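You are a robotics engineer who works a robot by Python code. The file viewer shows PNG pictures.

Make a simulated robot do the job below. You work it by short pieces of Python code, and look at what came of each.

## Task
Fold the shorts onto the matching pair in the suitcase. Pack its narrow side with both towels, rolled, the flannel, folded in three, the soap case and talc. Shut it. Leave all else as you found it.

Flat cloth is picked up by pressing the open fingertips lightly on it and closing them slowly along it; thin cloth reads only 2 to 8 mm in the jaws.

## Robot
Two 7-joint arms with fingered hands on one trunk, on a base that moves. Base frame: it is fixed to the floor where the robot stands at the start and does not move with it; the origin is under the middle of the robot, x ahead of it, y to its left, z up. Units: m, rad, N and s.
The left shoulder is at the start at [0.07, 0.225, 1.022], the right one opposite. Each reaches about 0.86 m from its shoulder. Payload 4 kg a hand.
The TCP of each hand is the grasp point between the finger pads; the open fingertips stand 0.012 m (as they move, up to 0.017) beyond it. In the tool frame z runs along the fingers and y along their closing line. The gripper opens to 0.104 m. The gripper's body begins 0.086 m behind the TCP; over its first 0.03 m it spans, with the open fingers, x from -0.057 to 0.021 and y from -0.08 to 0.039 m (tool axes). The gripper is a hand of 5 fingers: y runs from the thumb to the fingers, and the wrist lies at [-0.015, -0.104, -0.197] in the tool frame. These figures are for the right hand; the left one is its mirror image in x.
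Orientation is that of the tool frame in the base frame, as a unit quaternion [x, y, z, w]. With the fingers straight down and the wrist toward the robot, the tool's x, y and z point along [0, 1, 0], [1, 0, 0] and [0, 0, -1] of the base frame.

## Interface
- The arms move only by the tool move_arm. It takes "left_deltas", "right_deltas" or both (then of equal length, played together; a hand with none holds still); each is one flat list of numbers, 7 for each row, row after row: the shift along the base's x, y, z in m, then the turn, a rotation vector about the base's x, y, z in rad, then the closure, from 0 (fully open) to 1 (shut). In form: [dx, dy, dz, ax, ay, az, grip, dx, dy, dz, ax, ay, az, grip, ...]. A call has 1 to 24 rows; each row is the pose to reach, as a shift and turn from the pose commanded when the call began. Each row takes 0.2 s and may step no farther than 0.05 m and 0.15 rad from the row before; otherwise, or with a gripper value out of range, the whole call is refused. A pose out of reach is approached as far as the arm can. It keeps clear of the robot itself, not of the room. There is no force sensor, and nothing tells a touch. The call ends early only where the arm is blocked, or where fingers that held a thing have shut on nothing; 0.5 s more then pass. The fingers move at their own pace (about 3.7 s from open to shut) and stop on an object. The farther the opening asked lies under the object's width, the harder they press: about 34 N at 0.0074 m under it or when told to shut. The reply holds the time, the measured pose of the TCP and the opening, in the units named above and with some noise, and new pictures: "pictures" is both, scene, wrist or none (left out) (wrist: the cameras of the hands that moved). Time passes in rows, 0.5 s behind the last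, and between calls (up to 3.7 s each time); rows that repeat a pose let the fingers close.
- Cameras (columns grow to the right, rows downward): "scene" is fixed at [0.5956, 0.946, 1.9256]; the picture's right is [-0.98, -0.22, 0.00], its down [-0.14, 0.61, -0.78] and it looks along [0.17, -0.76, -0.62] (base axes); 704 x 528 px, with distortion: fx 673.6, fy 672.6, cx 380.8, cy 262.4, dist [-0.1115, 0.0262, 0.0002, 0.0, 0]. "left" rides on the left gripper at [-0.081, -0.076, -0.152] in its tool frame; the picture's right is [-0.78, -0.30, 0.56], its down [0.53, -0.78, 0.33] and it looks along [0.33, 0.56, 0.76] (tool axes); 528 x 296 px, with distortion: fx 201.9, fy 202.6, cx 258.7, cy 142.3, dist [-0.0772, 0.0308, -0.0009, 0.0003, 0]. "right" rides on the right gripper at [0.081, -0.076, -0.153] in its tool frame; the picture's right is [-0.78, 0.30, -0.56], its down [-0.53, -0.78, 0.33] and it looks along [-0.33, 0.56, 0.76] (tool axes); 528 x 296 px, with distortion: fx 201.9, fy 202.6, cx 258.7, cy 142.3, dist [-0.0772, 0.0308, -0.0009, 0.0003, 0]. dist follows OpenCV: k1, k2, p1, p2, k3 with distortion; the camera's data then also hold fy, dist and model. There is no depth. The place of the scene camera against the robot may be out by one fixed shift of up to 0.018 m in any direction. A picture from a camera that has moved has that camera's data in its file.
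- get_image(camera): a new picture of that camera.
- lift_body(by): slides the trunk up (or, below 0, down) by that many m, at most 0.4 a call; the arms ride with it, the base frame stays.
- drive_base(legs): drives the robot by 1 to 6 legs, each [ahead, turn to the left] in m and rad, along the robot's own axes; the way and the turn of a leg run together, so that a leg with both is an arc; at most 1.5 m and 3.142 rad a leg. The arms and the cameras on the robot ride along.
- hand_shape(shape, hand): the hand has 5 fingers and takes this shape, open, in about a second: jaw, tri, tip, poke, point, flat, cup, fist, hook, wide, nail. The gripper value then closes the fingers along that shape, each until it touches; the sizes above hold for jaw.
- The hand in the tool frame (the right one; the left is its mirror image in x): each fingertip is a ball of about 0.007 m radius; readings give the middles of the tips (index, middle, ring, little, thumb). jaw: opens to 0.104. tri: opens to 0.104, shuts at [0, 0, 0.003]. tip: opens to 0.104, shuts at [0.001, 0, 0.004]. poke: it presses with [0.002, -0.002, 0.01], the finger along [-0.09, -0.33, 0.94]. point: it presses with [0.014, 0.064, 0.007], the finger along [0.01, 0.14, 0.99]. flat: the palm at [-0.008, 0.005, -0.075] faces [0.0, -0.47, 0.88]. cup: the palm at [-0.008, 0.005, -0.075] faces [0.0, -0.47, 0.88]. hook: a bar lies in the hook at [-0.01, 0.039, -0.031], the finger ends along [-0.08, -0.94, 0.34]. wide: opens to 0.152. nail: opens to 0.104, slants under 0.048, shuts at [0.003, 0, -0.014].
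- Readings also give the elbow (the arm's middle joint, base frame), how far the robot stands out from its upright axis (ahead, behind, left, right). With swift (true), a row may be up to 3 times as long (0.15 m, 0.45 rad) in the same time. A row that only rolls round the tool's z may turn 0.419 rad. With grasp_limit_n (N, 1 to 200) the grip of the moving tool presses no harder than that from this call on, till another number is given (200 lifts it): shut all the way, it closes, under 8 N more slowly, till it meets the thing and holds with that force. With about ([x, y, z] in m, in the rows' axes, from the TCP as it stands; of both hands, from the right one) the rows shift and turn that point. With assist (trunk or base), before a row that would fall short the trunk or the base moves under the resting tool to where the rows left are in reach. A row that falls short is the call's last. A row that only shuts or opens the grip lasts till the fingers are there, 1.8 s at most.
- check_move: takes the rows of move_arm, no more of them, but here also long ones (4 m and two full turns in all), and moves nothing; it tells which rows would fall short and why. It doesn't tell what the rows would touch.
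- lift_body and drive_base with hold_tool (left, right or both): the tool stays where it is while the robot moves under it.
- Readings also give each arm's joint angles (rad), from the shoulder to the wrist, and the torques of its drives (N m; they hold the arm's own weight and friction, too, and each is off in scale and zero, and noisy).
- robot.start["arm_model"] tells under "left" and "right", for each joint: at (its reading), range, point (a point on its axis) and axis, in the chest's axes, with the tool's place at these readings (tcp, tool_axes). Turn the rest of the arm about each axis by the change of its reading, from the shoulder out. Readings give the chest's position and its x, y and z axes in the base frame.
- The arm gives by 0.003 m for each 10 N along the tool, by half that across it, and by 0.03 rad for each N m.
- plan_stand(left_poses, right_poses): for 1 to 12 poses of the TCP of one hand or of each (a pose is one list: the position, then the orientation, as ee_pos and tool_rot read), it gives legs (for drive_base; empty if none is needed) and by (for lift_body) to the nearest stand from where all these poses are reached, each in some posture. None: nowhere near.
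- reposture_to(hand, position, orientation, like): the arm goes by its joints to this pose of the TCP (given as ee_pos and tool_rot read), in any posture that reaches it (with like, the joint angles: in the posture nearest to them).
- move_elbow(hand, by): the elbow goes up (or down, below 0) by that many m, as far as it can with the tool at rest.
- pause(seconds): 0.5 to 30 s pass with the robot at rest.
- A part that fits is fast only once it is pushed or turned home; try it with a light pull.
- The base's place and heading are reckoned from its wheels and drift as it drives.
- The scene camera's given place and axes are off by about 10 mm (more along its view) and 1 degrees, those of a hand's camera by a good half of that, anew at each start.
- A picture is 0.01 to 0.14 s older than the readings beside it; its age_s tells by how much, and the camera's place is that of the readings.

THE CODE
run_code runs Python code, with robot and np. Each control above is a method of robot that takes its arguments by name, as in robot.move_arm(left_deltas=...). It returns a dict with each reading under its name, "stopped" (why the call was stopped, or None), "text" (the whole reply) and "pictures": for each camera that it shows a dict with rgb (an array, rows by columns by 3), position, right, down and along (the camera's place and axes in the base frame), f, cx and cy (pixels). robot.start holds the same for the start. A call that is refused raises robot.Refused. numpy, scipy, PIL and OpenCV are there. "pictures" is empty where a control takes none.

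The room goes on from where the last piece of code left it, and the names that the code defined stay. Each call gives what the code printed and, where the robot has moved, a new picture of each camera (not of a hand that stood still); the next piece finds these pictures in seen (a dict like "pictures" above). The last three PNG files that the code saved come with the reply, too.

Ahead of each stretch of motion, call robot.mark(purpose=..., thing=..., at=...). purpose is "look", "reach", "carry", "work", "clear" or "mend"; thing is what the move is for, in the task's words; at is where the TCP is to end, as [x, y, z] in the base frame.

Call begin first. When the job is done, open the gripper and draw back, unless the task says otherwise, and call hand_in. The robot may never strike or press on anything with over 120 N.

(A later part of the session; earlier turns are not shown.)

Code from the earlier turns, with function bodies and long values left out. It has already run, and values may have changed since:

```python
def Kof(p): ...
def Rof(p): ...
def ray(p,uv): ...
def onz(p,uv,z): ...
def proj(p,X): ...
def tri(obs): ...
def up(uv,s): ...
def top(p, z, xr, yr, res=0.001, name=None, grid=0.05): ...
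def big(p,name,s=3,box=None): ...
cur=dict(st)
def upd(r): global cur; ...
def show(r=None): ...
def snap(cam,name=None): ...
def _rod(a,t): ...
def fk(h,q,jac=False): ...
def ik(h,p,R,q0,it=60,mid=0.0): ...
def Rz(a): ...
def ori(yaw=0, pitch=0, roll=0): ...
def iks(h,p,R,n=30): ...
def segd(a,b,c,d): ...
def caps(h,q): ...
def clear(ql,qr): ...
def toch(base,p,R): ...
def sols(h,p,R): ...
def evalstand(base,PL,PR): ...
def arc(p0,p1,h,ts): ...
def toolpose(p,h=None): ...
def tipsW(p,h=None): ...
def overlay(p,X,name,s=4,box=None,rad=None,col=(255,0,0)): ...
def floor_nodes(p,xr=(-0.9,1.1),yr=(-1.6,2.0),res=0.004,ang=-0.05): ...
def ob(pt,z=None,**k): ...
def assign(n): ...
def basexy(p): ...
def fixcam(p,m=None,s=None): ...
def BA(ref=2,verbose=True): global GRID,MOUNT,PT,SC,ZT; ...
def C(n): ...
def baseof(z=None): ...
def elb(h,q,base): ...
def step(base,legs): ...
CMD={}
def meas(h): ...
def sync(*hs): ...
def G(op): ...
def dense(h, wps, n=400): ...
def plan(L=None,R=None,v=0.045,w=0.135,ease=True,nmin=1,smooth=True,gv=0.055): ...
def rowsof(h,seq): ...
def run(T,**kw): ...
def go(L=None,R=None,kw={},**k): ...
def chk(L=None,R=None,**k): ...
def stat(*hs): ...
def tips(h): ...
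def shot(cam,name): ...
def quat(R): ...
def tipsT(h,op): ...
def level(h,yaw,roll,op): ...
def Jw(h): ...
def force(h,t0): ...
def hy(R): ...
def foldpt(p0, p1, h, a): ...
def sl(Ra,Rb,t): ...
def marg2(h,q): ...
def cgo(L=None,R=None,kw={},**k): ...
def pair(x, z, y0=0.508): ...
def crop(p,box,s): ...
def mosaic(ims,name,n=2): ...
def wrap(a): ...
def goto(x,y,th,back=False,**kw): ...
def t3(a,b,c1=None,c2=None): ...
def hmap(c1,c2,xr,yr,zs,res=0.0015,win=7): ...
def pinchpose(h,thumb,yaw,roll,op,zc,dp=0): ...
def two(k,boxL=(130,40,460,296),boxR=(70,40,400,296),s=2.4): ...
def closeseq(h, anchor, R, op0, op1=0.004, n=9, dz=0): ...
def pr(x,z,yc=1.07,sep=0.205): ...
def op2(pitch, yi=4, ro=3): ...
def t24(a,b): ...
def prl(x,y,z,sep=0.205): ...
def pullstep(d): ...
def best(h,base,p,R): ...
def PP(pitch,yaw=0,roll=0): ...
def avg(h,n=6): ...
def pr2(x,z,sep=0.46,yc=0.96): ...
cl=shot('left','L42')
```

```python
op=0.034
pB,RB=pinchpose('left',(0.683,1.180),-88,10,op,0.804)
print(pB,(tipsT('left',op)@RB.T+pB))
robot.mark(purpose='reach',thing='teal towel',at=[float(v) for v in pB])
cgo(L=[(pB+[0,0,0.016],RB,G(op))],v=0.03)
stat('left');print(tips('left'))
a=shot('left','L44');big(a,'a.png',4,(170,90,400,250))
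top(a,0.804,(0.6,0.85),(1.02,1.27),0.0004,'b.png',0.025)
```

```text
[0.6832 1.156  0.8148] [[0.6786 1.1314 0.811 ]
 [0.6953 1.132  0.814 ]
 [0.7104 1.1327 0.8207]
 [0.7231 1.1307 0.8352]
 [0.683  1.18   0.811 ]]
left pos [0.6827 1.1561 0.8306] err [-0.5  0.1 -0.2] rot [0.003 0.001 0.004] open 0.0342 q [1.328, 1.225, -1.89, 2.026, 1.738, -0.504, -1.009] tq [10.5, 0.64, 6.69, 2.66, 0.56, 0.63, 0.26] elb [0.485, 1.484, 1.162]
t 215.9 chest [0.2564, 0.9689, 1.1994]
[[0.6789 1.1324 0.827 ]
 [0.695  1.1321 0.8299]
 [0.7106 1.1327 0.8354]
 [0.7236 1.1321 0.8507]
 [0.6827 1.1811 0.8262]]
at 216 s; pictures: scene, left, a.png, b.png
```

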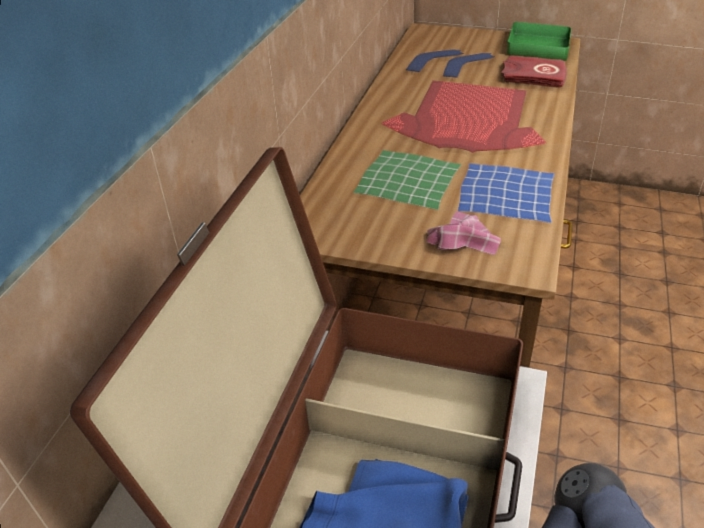

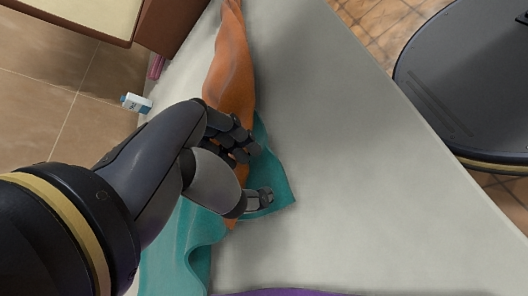

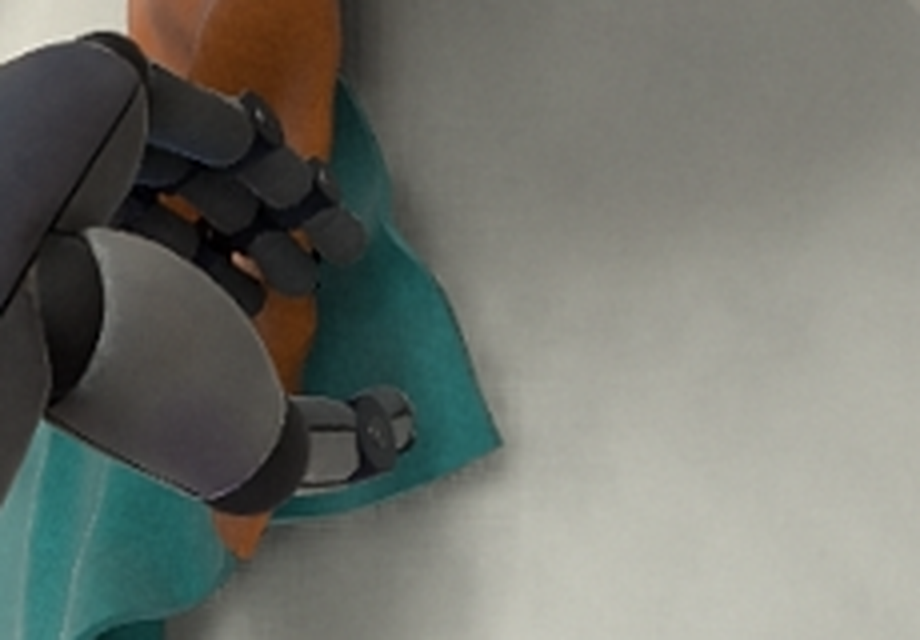

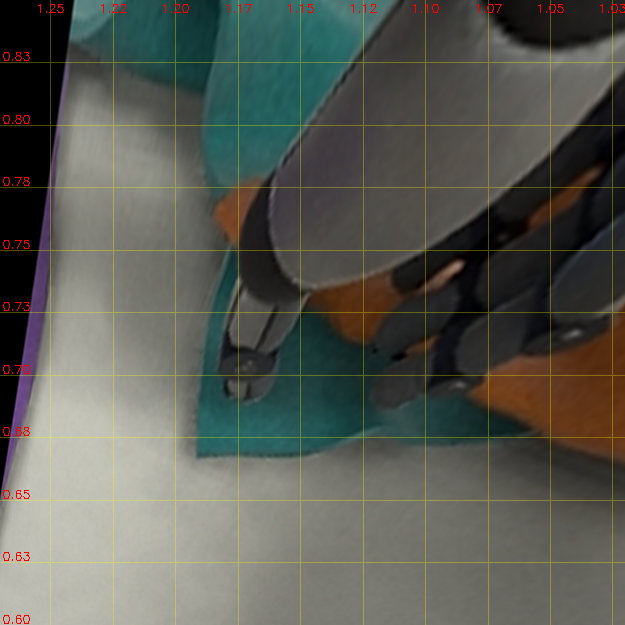

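```python
_,t0=avg('left')
go(L=[(pB+[0,0,-0.0035],RB,G(op))],v=0.012)
upd(robot.pause(seconds=0.5)) if False else None
print('F',force('left',t0));stat('left')
robot.mark(purpose='work',thing='teal towel',at=[0.683,1.16,0.84])
go(L=[(None,None,1.0)],gv=0.04,kw=dict(grasp_limit_n=14))
stat('left')
go(L=[(pB+[-0.008,0.006,0.035],RB,1.0)],v=0.015)
stat('left')
a=shot('left','L45');big(a,'a.png',4,(170,90,400,250))
```

```text
F [-1.579   1.4025  9.602 ]
left pos [0.683  1.1551 0.8147] err [-0.2 -0.9  3.4] rot [ 0.002 -0.005 -0.   ] open 0.0342 q [1.328, 1.196, -1.941, 1.991, 1.765, -0.456, -1.054] tq [8.13, 0.1, 3.95, 1.21, 0.21, 0.31, 0.12] elb [0.492, 1.48, 1.159]
t 216.7 chest [0.255, 0.9685, 1.1989]
left pos [0.6836 1.1546 0.8144] err [ 0.4 -1.4  3.1] rot [-0.004 -0.003 -0.003] open 0.0098 q [1.325, 1.197, -1.937, 1.99, 1.777, -0.456, -1.068] tq [7.96, 0.3, 4.38, 1.72, 0.27, 0.14, 0.12] elb [0.492, 1.48, 1.158]
t 220.0 chest [0.2557, 0.9686, 1.1987]
left pos [0.6749 1.1617 0.849 ] err [-0.3 -0.3 -0.8] rot [ 0.002 -0.001 -0.004] open 0.0078 q [1.384, 1.276, -1.904, 2.077, 1.761, -0.541, -1.016] tq [9.25, 0.38, 6.77, 2.27, 0.45, 0.65, 0.26] elb [0.472, 1.491, 1.171]
t 221.3 chest [0.2564, 0.9688, 1.1987]
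at 221 s; pictures: scene, left, a.png
```

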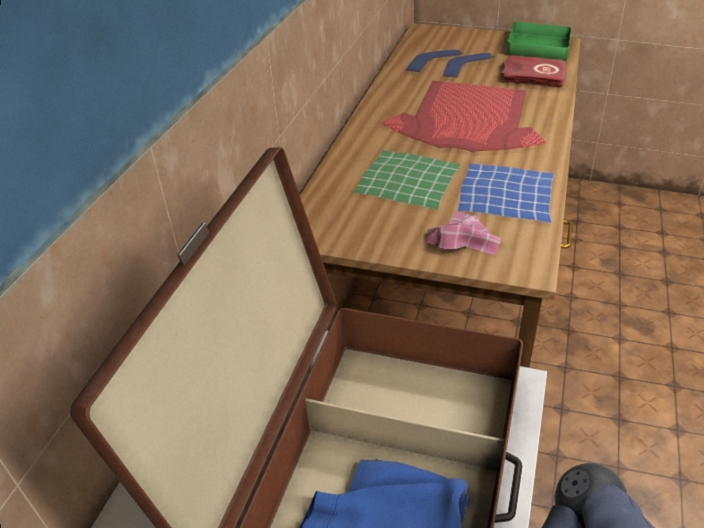

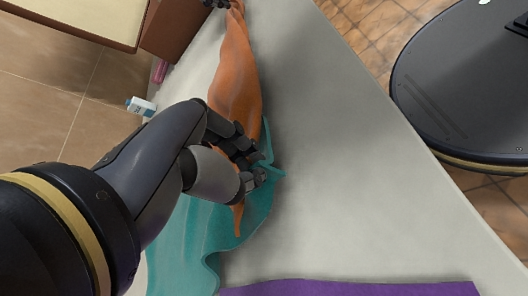

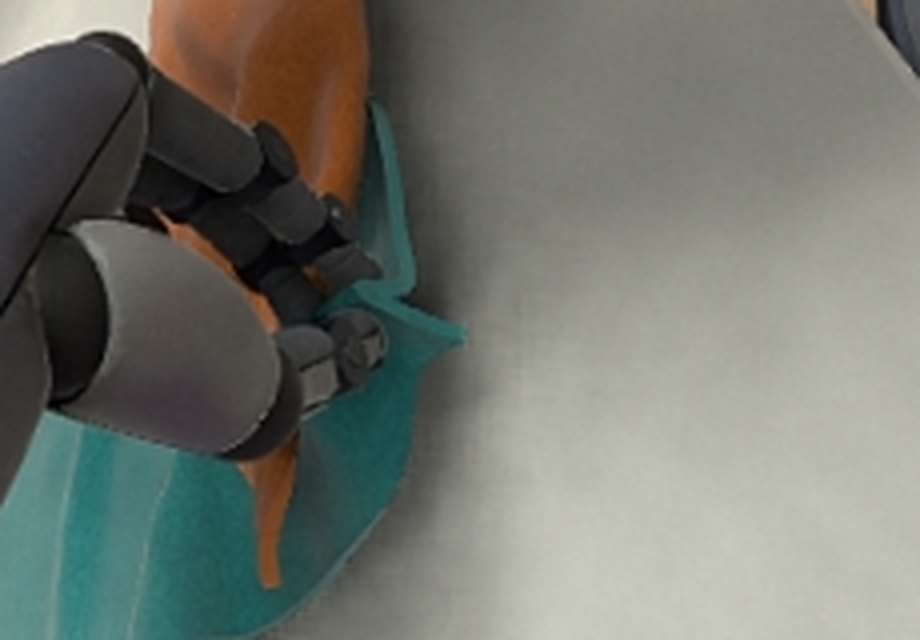

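```python
l1,r1=pr2(0.72,1.02,0.44,0.935);l2,r2=pr2(0.78,1.33,0.45,0.945)
print(l1,r1,l2,r2)
RL1=PP(5,-62,4);RL2=PP(20,-40,0);RR1=PP(8,8);RR2=PP(20,15)
robot.mark(purpose='work',thing='both towels',at=[float(v) for v in l2])
ok=cgo(L=[(l1,RL1,1.0),(l2,RL2,1.0)],R=[(r1,RR1,1.0),(r2,RR2,1.0)],v=0.035)
stat()
if ok:
    a=shot('left','L46');b=shot('right','R41');big(a,'a.png',2);big(b,'b.png',2)
```

```text
[0.7341 1.1744 1.02  ] [0.7059 0.7353 1.02  ] [0.7944 1.1855 1.33  ] [0.7656 0.7365 1.33  ]
left pos [0.7939 1.185  1.3299] err [-0.5 -0.5 -0.1] rot [ 0.002 -0.003  0.002] open 0.0075 q [2.222, 1.066, -1.445, 1.737, 1.772, -1.281, 0.019] tq [11.68, -5.05, 6.98, -0.72, -0.28, 1.02, 0.13] elb [0.498, 1.458, 1.307]
right pos [0.766  0.7362 1.3305] err [ 0.4 -0.3  0.5] rot [-0.001  0.     0.001] open 0.0026 q [1.99, 0.888, -1.119, 1.878, 1.344, -1.552, 0.686] tq [10.92, -3.38, 4.3, -2.12, -1.18, 0.97, 0.06] elb [0.495, 0.483, 1.296]
t 225.2 chest [0.2567, 0.9688, 1.1981]
at 225 s; pictures: scene, right, left, a.png, b.png
```

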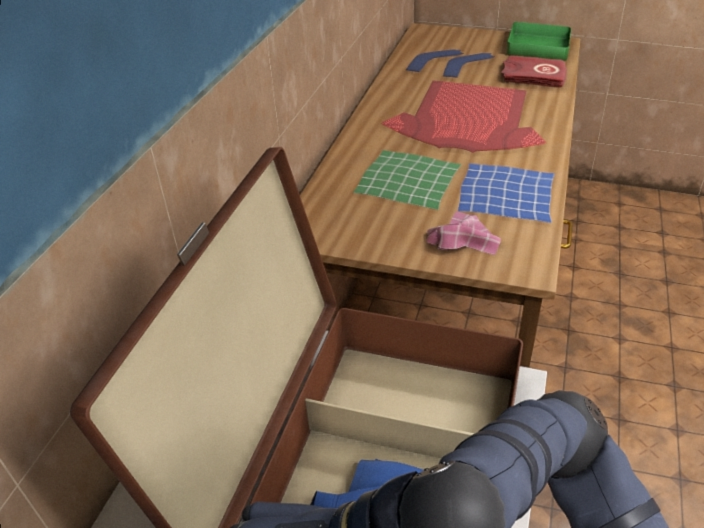

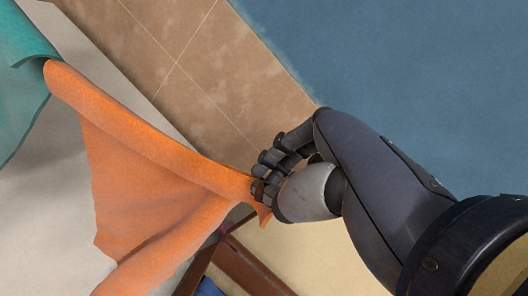

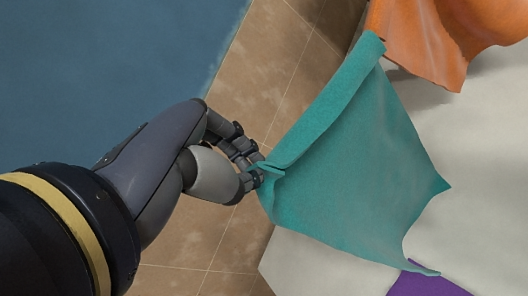

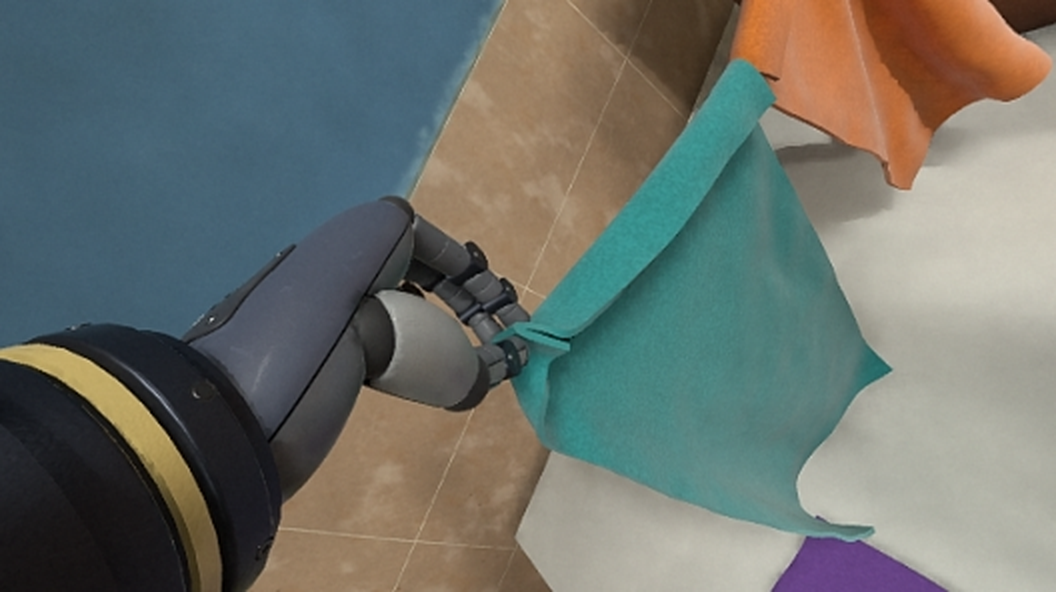

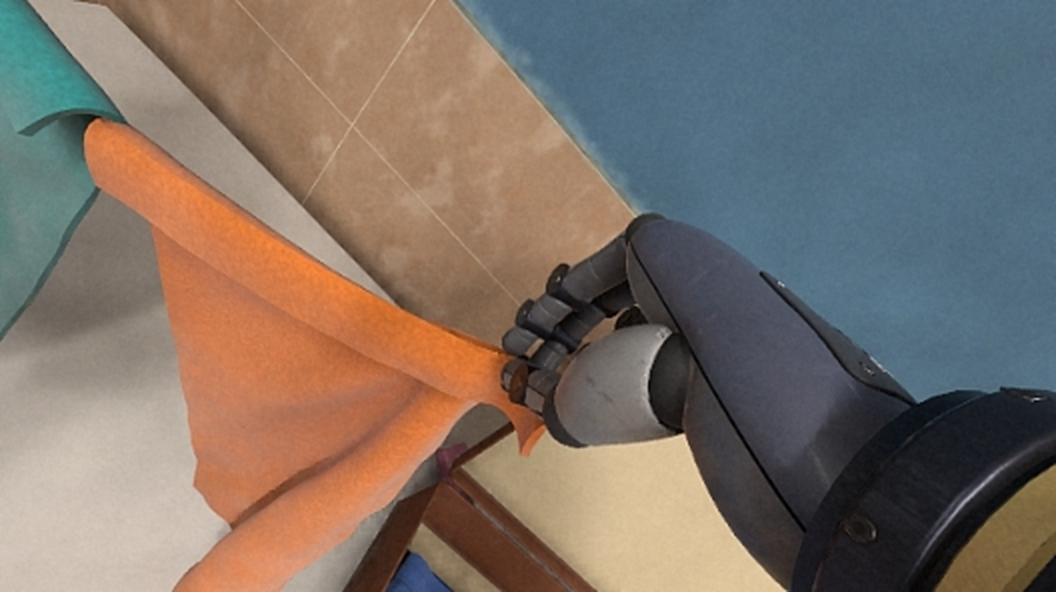

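```python
a=C('L46');b=C('R41')
print('link',tri([(a,up((752,62),2)),(b,up((105,120),2))]))
print('teal C',tri([(a,up((775,98),2)),(b,up((22,133),2))]))
print('or F',tri([(a,up((897,188),2)),(b,up((197,487),2))]))
print('or F2',tri([(a,up((932,130),2)),(b,up((235,527),2))]))
for uv in[(890,368),(872,535),(800,490),(897,188),(1050,70)]:
    print(uv,[onz(a,up(uv,2),z).round(3) for z in(0.80,0.83,0.86)])
mosaic([crop(a,(330,0,450,90),6),crop(b,(0,20,120,110),6)],'m.png')
```

```text
link (array([0.7766, 0.9594, 1.249 ]), array([0.0039, 0.0039]))
teal C (array([0.7635, 0.9768, 1.227 ]), array([0.0001, 0.0001]))
or F (array([0.8081, 0.8052, 0.8309]), array([0.0089, 0.0089]))
or F2 (array([0.7838, 0.7438, 0.8605]), array([0.0036, 0.0036]))
(890, 368) [array([0.792, 1.043, 0.8  ]), array([0.784, 1.05 , 0.83 ]), array([0.776, 1.057, 0.86 ])]
(872, 535) [array([0.774, 1.237, 0.8  ]), array([0.767, 1.234, 0.83 ]), array([0.76 , 1.232, 0.86 ])]
(800, 490) [array([0.851, 1.224, 0.8  ]), array([0.84 , 1.222, 0.83 ]), array([0.829, 1.22 , 0.86 ])]
(897, 188) [array([0.827, 0.785, 0.8  ]), array([0.818, 0.804, 0.83 ]), array([0.808, 0.823, 0.86 ])]
(1050, 70) [array([0.721, 0.646, 0.8  ]), array([0.717, 0.671, 0.83 ]), array([0.712, 0.697, 0.86 ])]
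at 225 s; pictures: m.png
```

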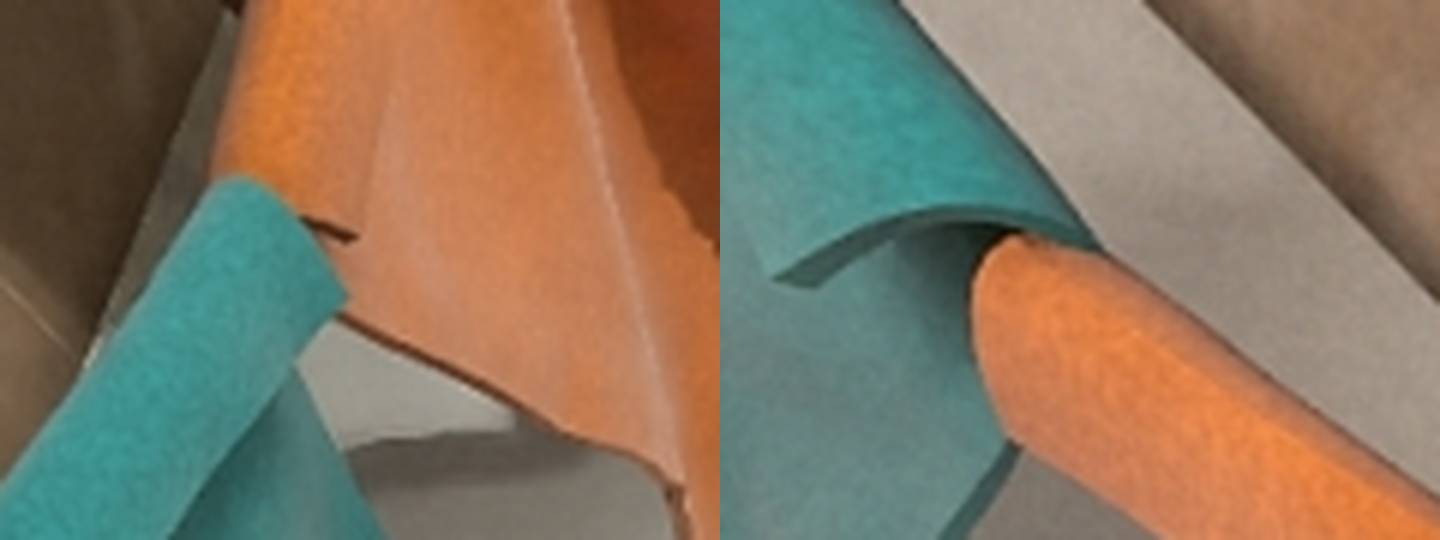

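```python
S=0.468;YC=0.958
def PT(x,z,sep=S,yc=YC): return pr2(x,z,sep,yc)
W=[(0.68,1.355,(10,-45),(10,25)),(0.585,1.33,(0,-55),(0,40)),(0.62,1.26,(0,-50),(0,35)),(0.78,1.10,(12,-38),(12,20)),(0.94,0.945,(28,-25),(26,8)),(1.06,0.835,(35,-20),(32,3))]
Lw=[(PT(x,z)[0],PP(l[0],l[1]),1.0) for x,z,l,r in W];Rw=[(PT(x,z)[1],PP(r[0],r[1]),1.0) for x,z,l,r in W]
chk(L=Lw,R=Rw)
b=baseof();print(b)
for l,r in zip(Lw,Rw): print(l[0].round(3),best('left',b,l[0],l[1]),best('right',b,r[0],r[1]))
print(cur['stands out'])
```

```text
22 rows: every row is in reach
left fingertips at the last pose, as now bent (base frame): [[1.083, 1.18, 0.837], [1.09, 1.196, 0.841], [1.089, 1.213, 0.844], [1.089, 1.226, 0.858], [1.073, 1.193, 0.832]]
right fingertips at the last pose, as now bent (base frame): [[1.058, 0.728, 0.837], [1.054, 0.711, 0.837], [1.048, 0.694, 0.838], [1.042, 0.68, 0.849], [1.042, 0.723, 0.831]]
(0.2567, 0.9688, np.float64(-0.06524447177868843), 1.1981)
[0.695 1.214 1.355] 0.44 0.46
[0.6  1.22 1.33] 0.29 0.39
[0.635 1.218 1.26 ] 0.45 0.36
[0.795 1.208 1.1  ] 0.48 0.33
[0.955 1.197 0.945] 0.89 0.81
[1.075 1.19  0.835] 0.48 0.58
[0.57, 0.27, 0.57, 0.55]
at 229 s; pictures: scene
```

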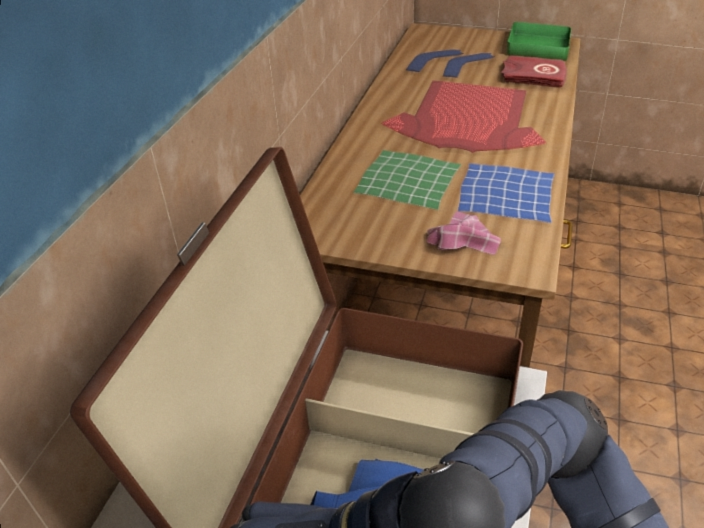

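```python
robot.mark(purpose='work',thing='both towels',at=[float(v) for v in Lw[1][0]])
go(L=Lw[:2],R=Rw[:2],v=0.025)
stat()
a=shot('left','L47');b=shot('right','R42');big(a,'a.png',2);big(b,'b.png',2)
```

```text
left pos [0.5999 1.2201 1.3301] err [-0.1  0.1  0.1] rot [-0.001 -0.002  0.   ] open 0.0074 q [2.396, 1.236, -1.349, 1.861, 2.293, -1.728, 0.019] tq [7.69, -6.32, 4.57, -0.99, 0.2, 0.6, 0.12] elb [0.443, 1.488, 1.294]
right pos [0.5709 0.7523 1.33  ] err [ 0.9 -0.7  0. ] rot [ 0.004  0.003 -0.005] open 0.0024 q [2.086, 0.981, -0.895, 1.99, 2.058, -1.812, 0.595] tq [8.07, -5.84, 2.65, -3.86, -0.55, 0.58, -0.09] elb [0.459, 0.464, 1.305]
t 232.6 chest [0.2566, 0.9689, 1.1976]
at 233 s; pictures: scene, right, left, a.png, b.png
```

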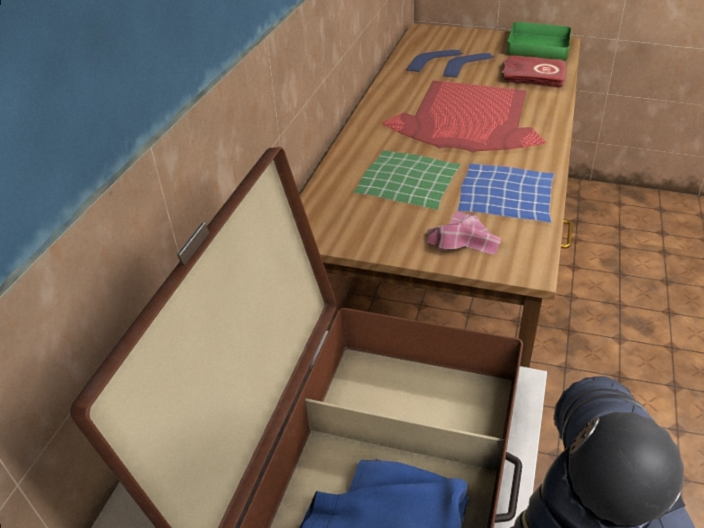

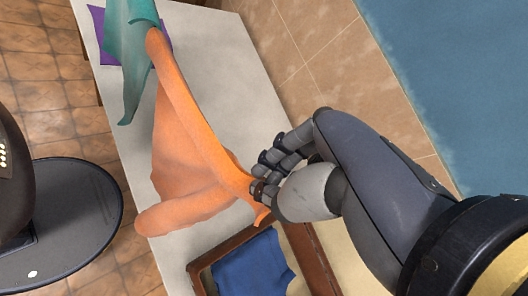

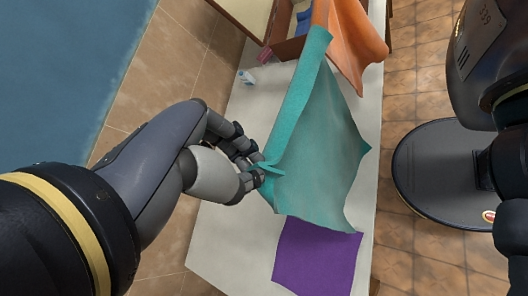

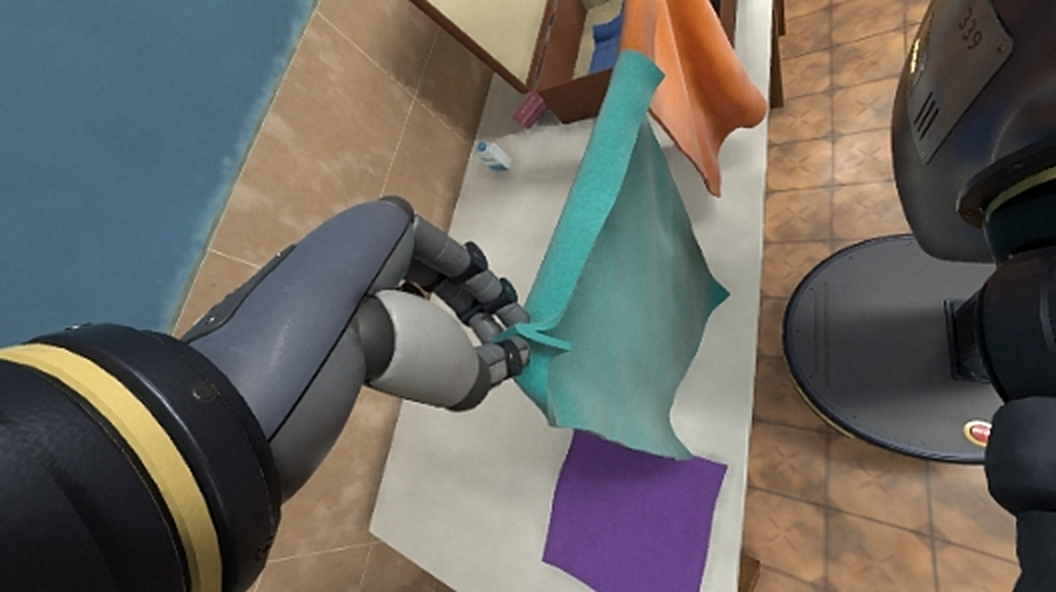

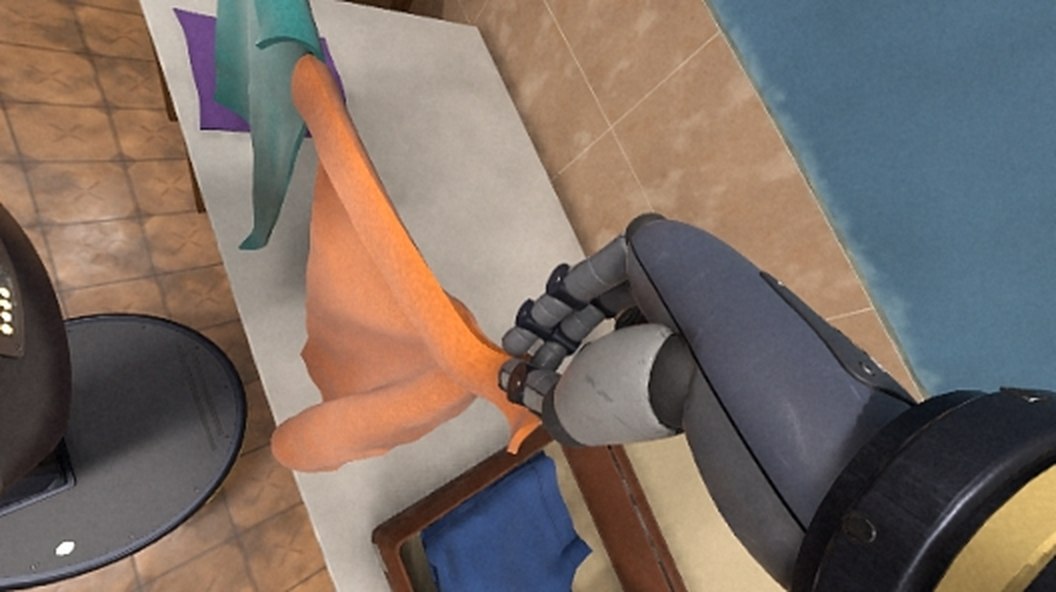

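```python
a=C('L47');b=C('R42')
print('link',tri([(a,up((636,52),2)),(b,up((314,56),2))]))
print('teal bottom in',tri([(a,up((728,294),2)),(b,up((240,248),2))]))
print('or F',tri([(a,up((718,195),2)),(b,up((302,357),2))]))
print('or pleat',tri([(a,up((767,110),2)),(b,up((272,445),2))]))
print(tips('left')[4],tips('right')[4])
mosaic([crop(a,(300,0,400,110),6),crop(b,(120,110,300,250),4.7)],'m.png')
```

```text
link (array([0.5732, 0.9829, 1.2691]), array([0.0029, 0.0029]))
teal bottom in (array([0.5622, 1.0431, 0.8579]), array([0.0078, 0.0078]))
or F (array([0.5785, 0.8652, 0.8459]), array([0.006, 0.006]))
or pleat (array([0.4969, 0.7725, 0.9132]), array([0.0051, 0.0051]))
[0.5973 1.2245 1.3294] [0.5668 0.7517 1.3292]
at 233 s; pictures: m.png
```

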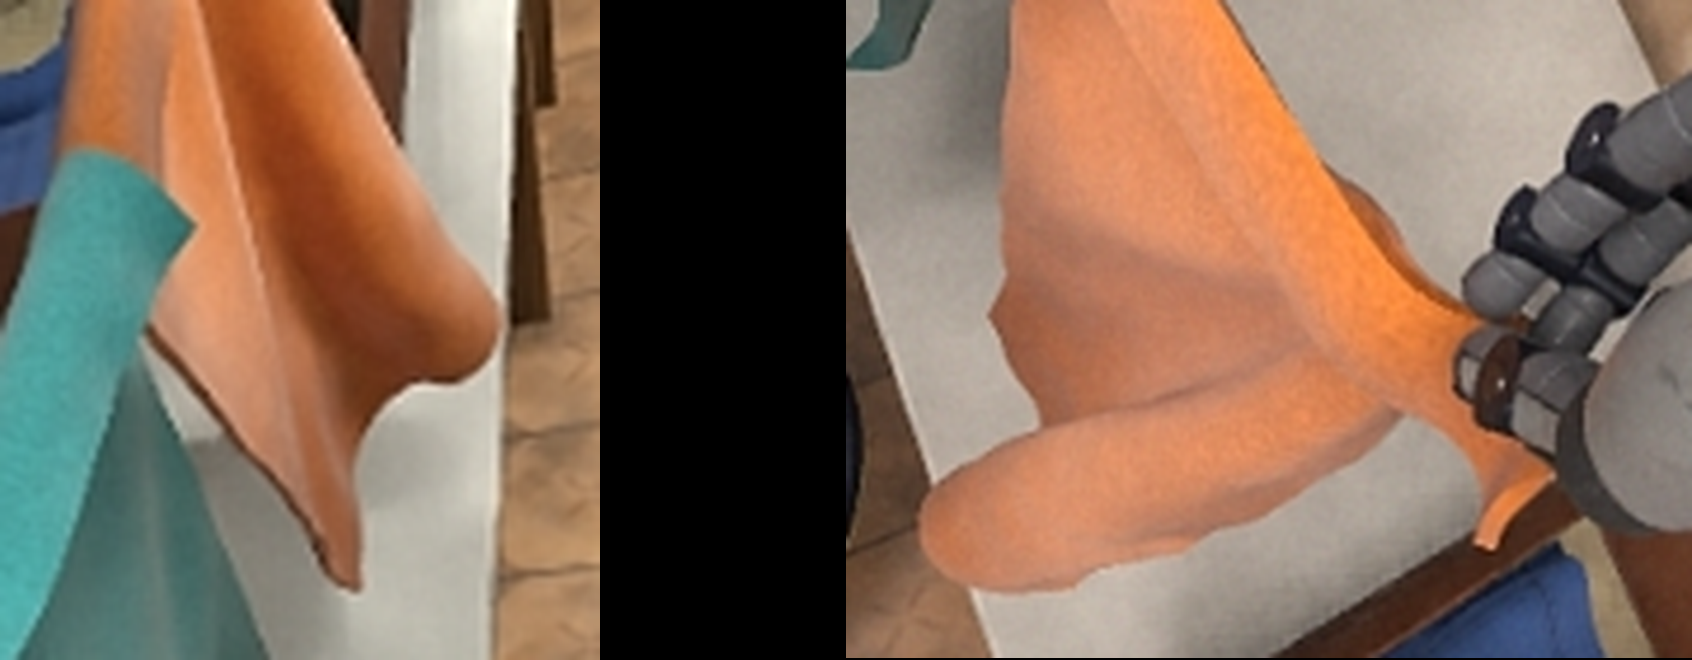

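```python
S=0.478;YC=0.962
def PT(x,z): return pr2(x,z,S,YC)
W=[(0.588,1.275,(0,-53),(0,38)),(0.66,1.195,(4,-47),(4,30)),(0.79,1.075,(14,-38),(14,20)),(0.95,0.925,(28,-25),(26,8)),(1.06,0.835,(35,-20),(32,3))]
Lw=[(PT(x,z)[0],PP(l[0],l[1]),1.0) for x,z,l,r in W];Rw=[(PT(x,z)[1],PP(r[0],r[1]),1.0) for x,z,l,r in W]
robot.mark(purpose='work',thing='both towels',at=[float(v) for v in Lw[3][0]])
go(L=Lw[:4],R=Rw[:4],v=0.028)
stat()
a=shot('left','L48');b=shot('right','R43');big(a,'a.png',2);big(b,'b.png',2)
```

```text
left pos [0.9647 1.2057 0.9252] err [-0.6  0.1  0.2] rot [ 0.002 -0.001  0.001] open 0.0069 q [1.269, 0.984, -1.573, 1.548, 0.527, -0.349, 0.759] tq [16.62, 1.51, 9.11, 1.44, -0.18, 0.4, 0.19] elb [0.548, 1.439, 1.14]
right pos [0.9346 0.7282 0.9254] err [-0.1 -0.4  0.4] rot [ 0.     0.003 -0.001] open 0.0026 q [1.108, 0.775, -1.347, 1.637, 0.258, -0.808, 1.133] tq [14.01, 3.94, 5.46, 3.34, -1.19, 0.06, 0.02] elb [0.522, 0.508, 1.092]
t 237.8 chest [0.2565, 0.969, 1.199]
at 238 s; pictures: scene, right, left, a.png, b.png
```

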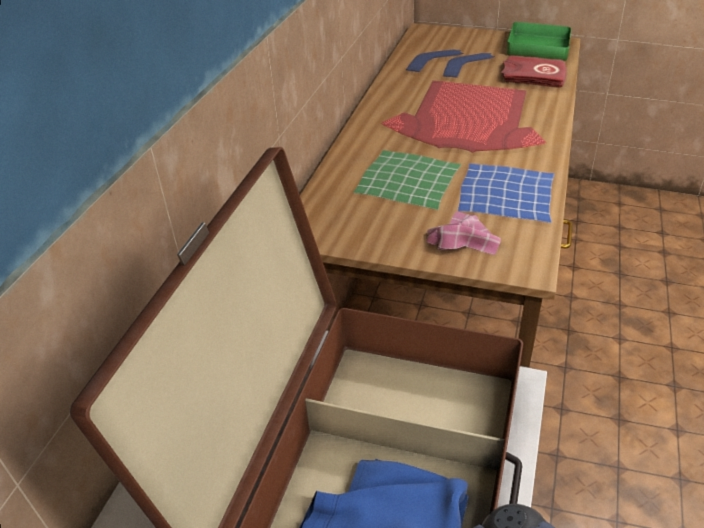

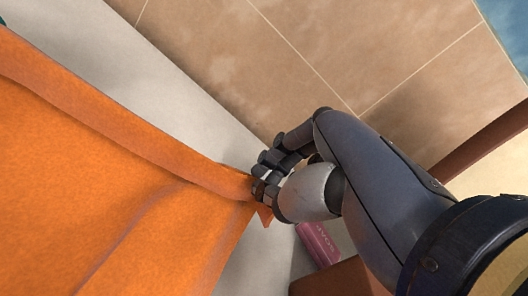

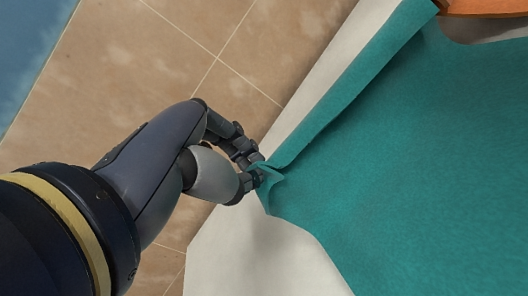

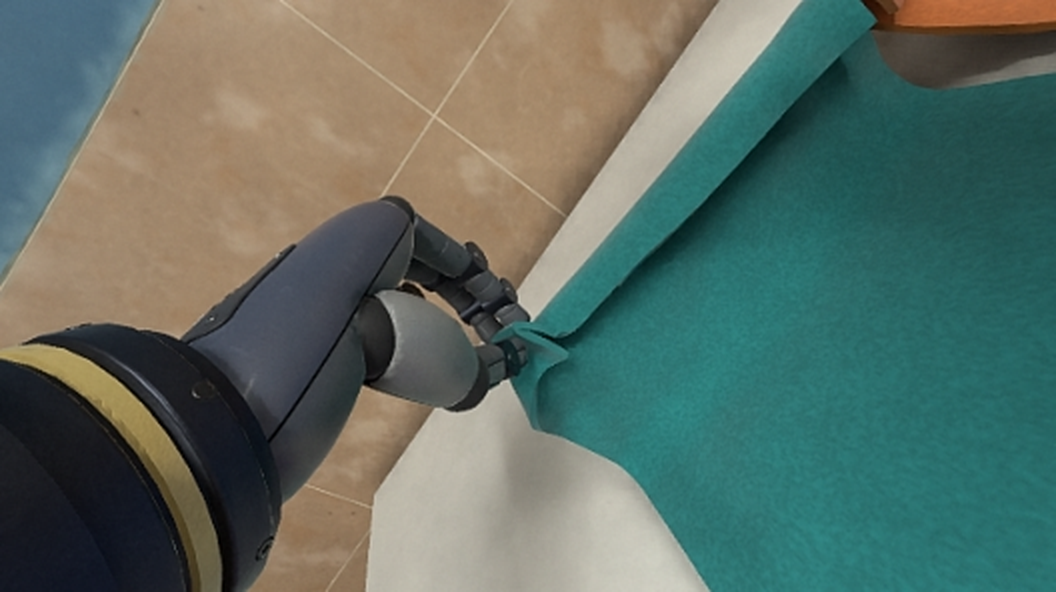

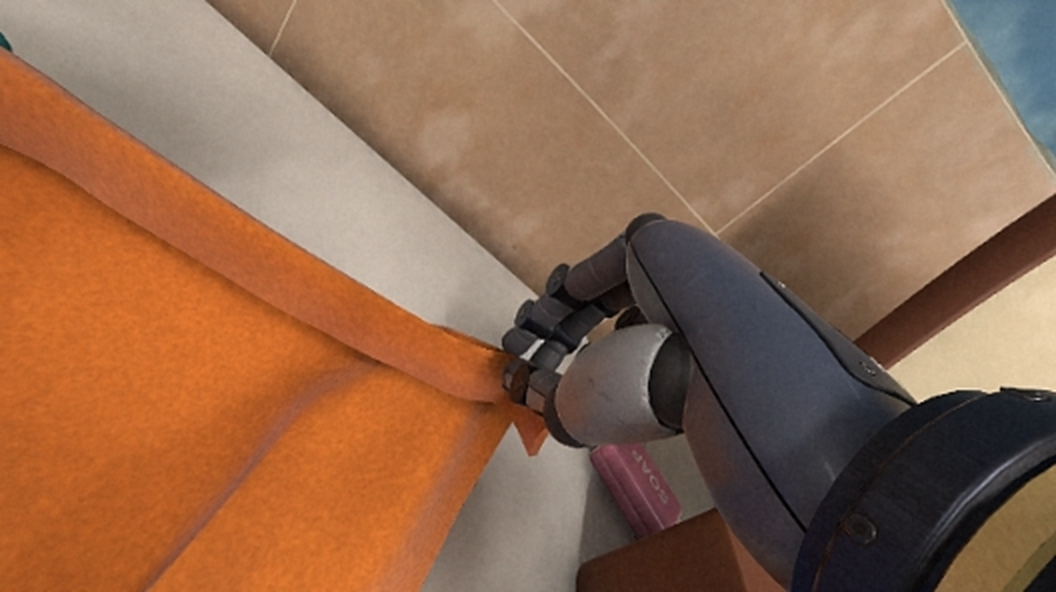

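```python
a=C('L47');big(a,'a.png',10,(225,35,290,100))
for uv in[(497,169),(511,163),(505,170)]: print(onz(a,up(uv,2),0.80))
print(onz(a,up((481,147),2),0.92))
```

```text
[1.1387 0.6422 0.8   ]
[1.0927 0.6357 0.8   ]
[1.1093 0.6531 0.8   ]
[1.0892 0.6693 0.92  ]
at 238 s; pictures: a.png
```

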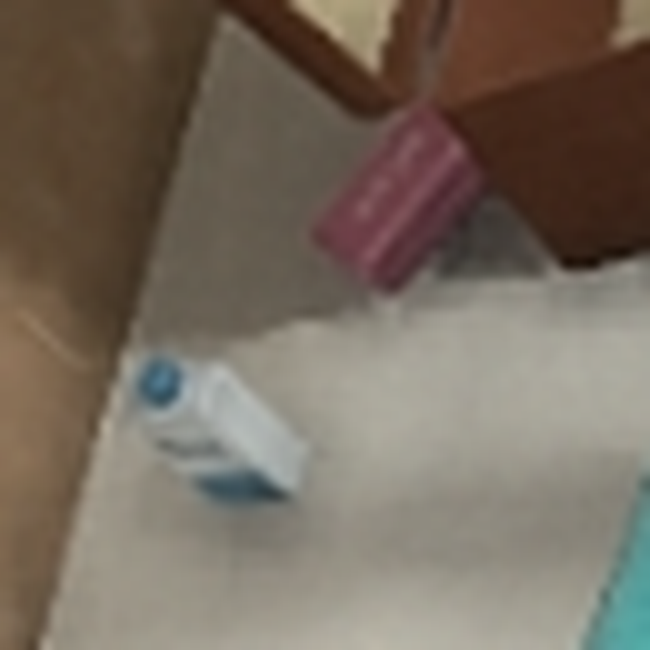

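```python
W=[(1.02,0.86,(33,-22),(30,5)),(1.062,0.826,(35,-20),(32,3))]
Lw=[(PT(x,z)[0],PP(l[0],l[1]),1.0) for x,z,l,r in W];Rw=[(PT(x,z)[1],PP(r[0],r[1]),1.0) for x,z,l,r in W]
robot.mark(purpose='work',thing='both towels',at=[float(v) for v in Lw[-1][0]])
cgo(L=Lw,R=Rw,v=0.025)
stat()
a=shot('left','L49');b=shot('right','R44');big(a,'a.png',2);big(b,'b.png',2)
```

```text
left pos [1.0758 1.198  0.8267] err [-1.5 -0.5  0.7] rot [ 0.    -0.003 -0.   ] open 0.0069 q [1.018, 0.508, -1.272, 0.717, 0.227, 0.026, 0.794] tq [21.91, 1.14, 5.62, 1.81, 0.2, 0.5, 0.17] elb [0.606, 1.316, 1.047]
right pos [1.0463 0.7216 0.8264] err [-0.4  0.2  0.4] rot [-0.003  0.    -0.003] open 0.0026 q [0.991, 0.367, -1.227, 0.836, -0.18, -0.401, 1.372] tq [16.82, 1.98, 3.57, 4.36, -0.67, -0.28, -0.04] elb [0.572, 0.622, 1.031]
t 240.5 chest [0.256, 0.969, 1.1979]
at 241 s; pictures: scene, right, left, a.png, b.png
```

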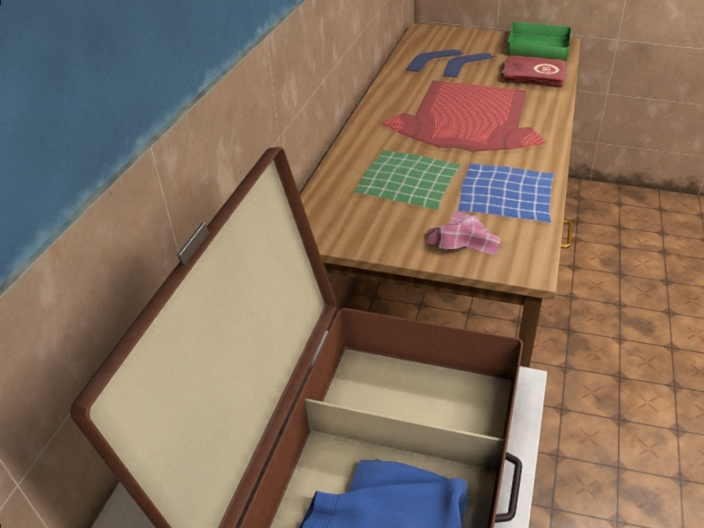

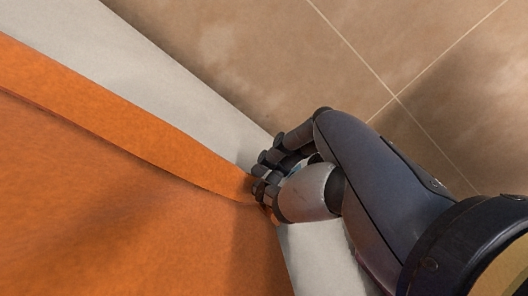

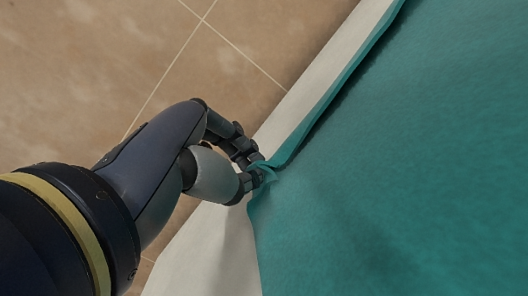

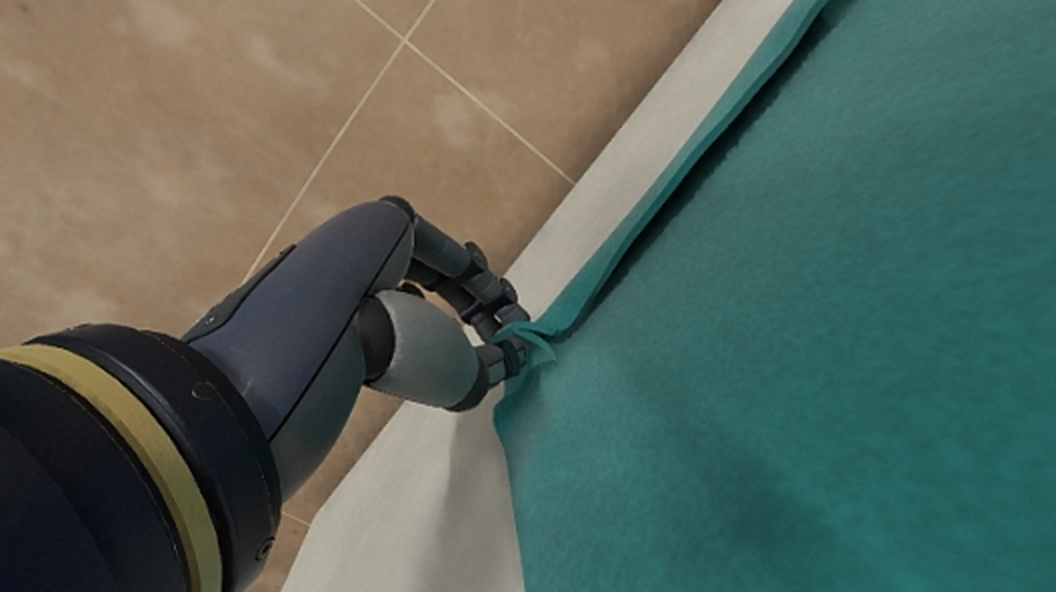

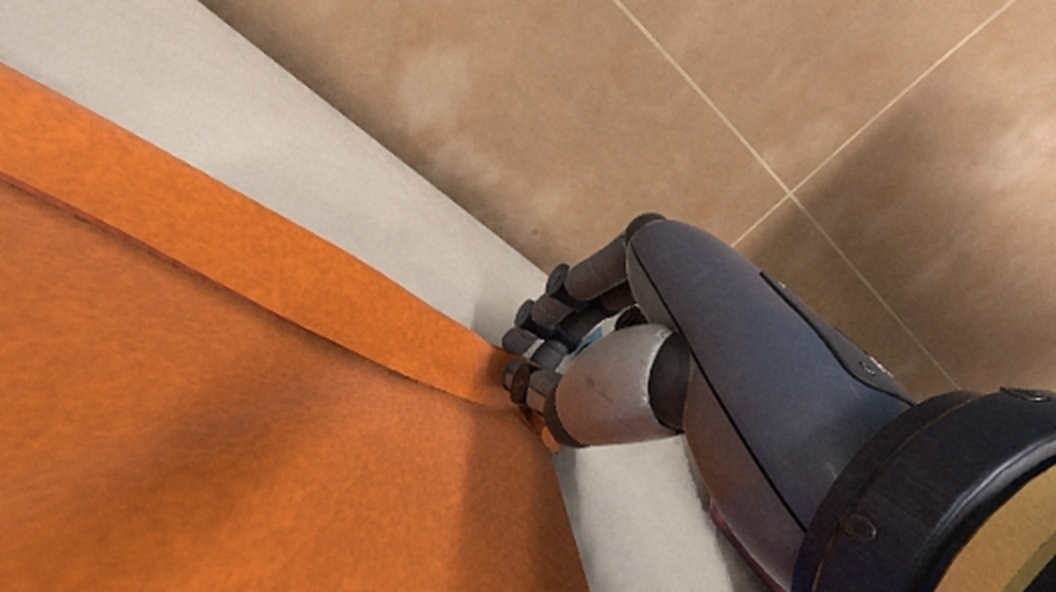

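```python
pl,pr_=CMD['left'][0].copy(),CMD['right'][0].copy()
robot.mark(purpose='clear',thing='both towels',at=[float(v) for v in pl+[-0.03,-0.03,0.09]])
go(L=[(pl+[0,0,0.003],None,G(0.035)),(pl+[-0.003,0,0.035],None,G(0.04)),(pl+[-0.04,-0.03,0.10],PP(15,-20),G(0.04))],
   R=[(pr_+[0,0,0.003],None,G(0.035)),(pr_+[-0.003,0.003,0.035],None,G(0.04)),(pr_+[-0.04,0.04,0.10],PP(15,15),G(0.04))],v=0.03,gv=0.08)
stat()
a=shot('left','L50');b=shot('right','R45');big(a,'a.png',2);big(b,'b.png',2)
```

```text
left pos [1.0368 1.1683 0.9263] err [-0.5 -0.2  0.3] rot [ 0.002 -0.002  0.002] open 0.0418 q [1.752, 0.524, -2.367, 1.084, 1.676, -0.175, 0.356] tq [23.16, -1.2, 5.69, -1.16, 0.17, 0.88, 0.21] elb [0.641, 1.322, 1.237]
right pos [1.0064 0.7611 0.9265] err [-0.3 -0.3  0.5] rot [-0.     0.003 -0.003] open 0.0413 q [1.388, 0.513, -1.587, 1.155, 0.871, -0.654, 0.705] tq [17.67, -0.53, 4.55, 1.55, -0.54, 0.68, 0.05] elb [0.5939, 0.577, 1.144]
t 244.4 chest [0.2565, 0.9688, 1.1981]
at 244 s; pictures: scene, right, left, a.png, b.png
```

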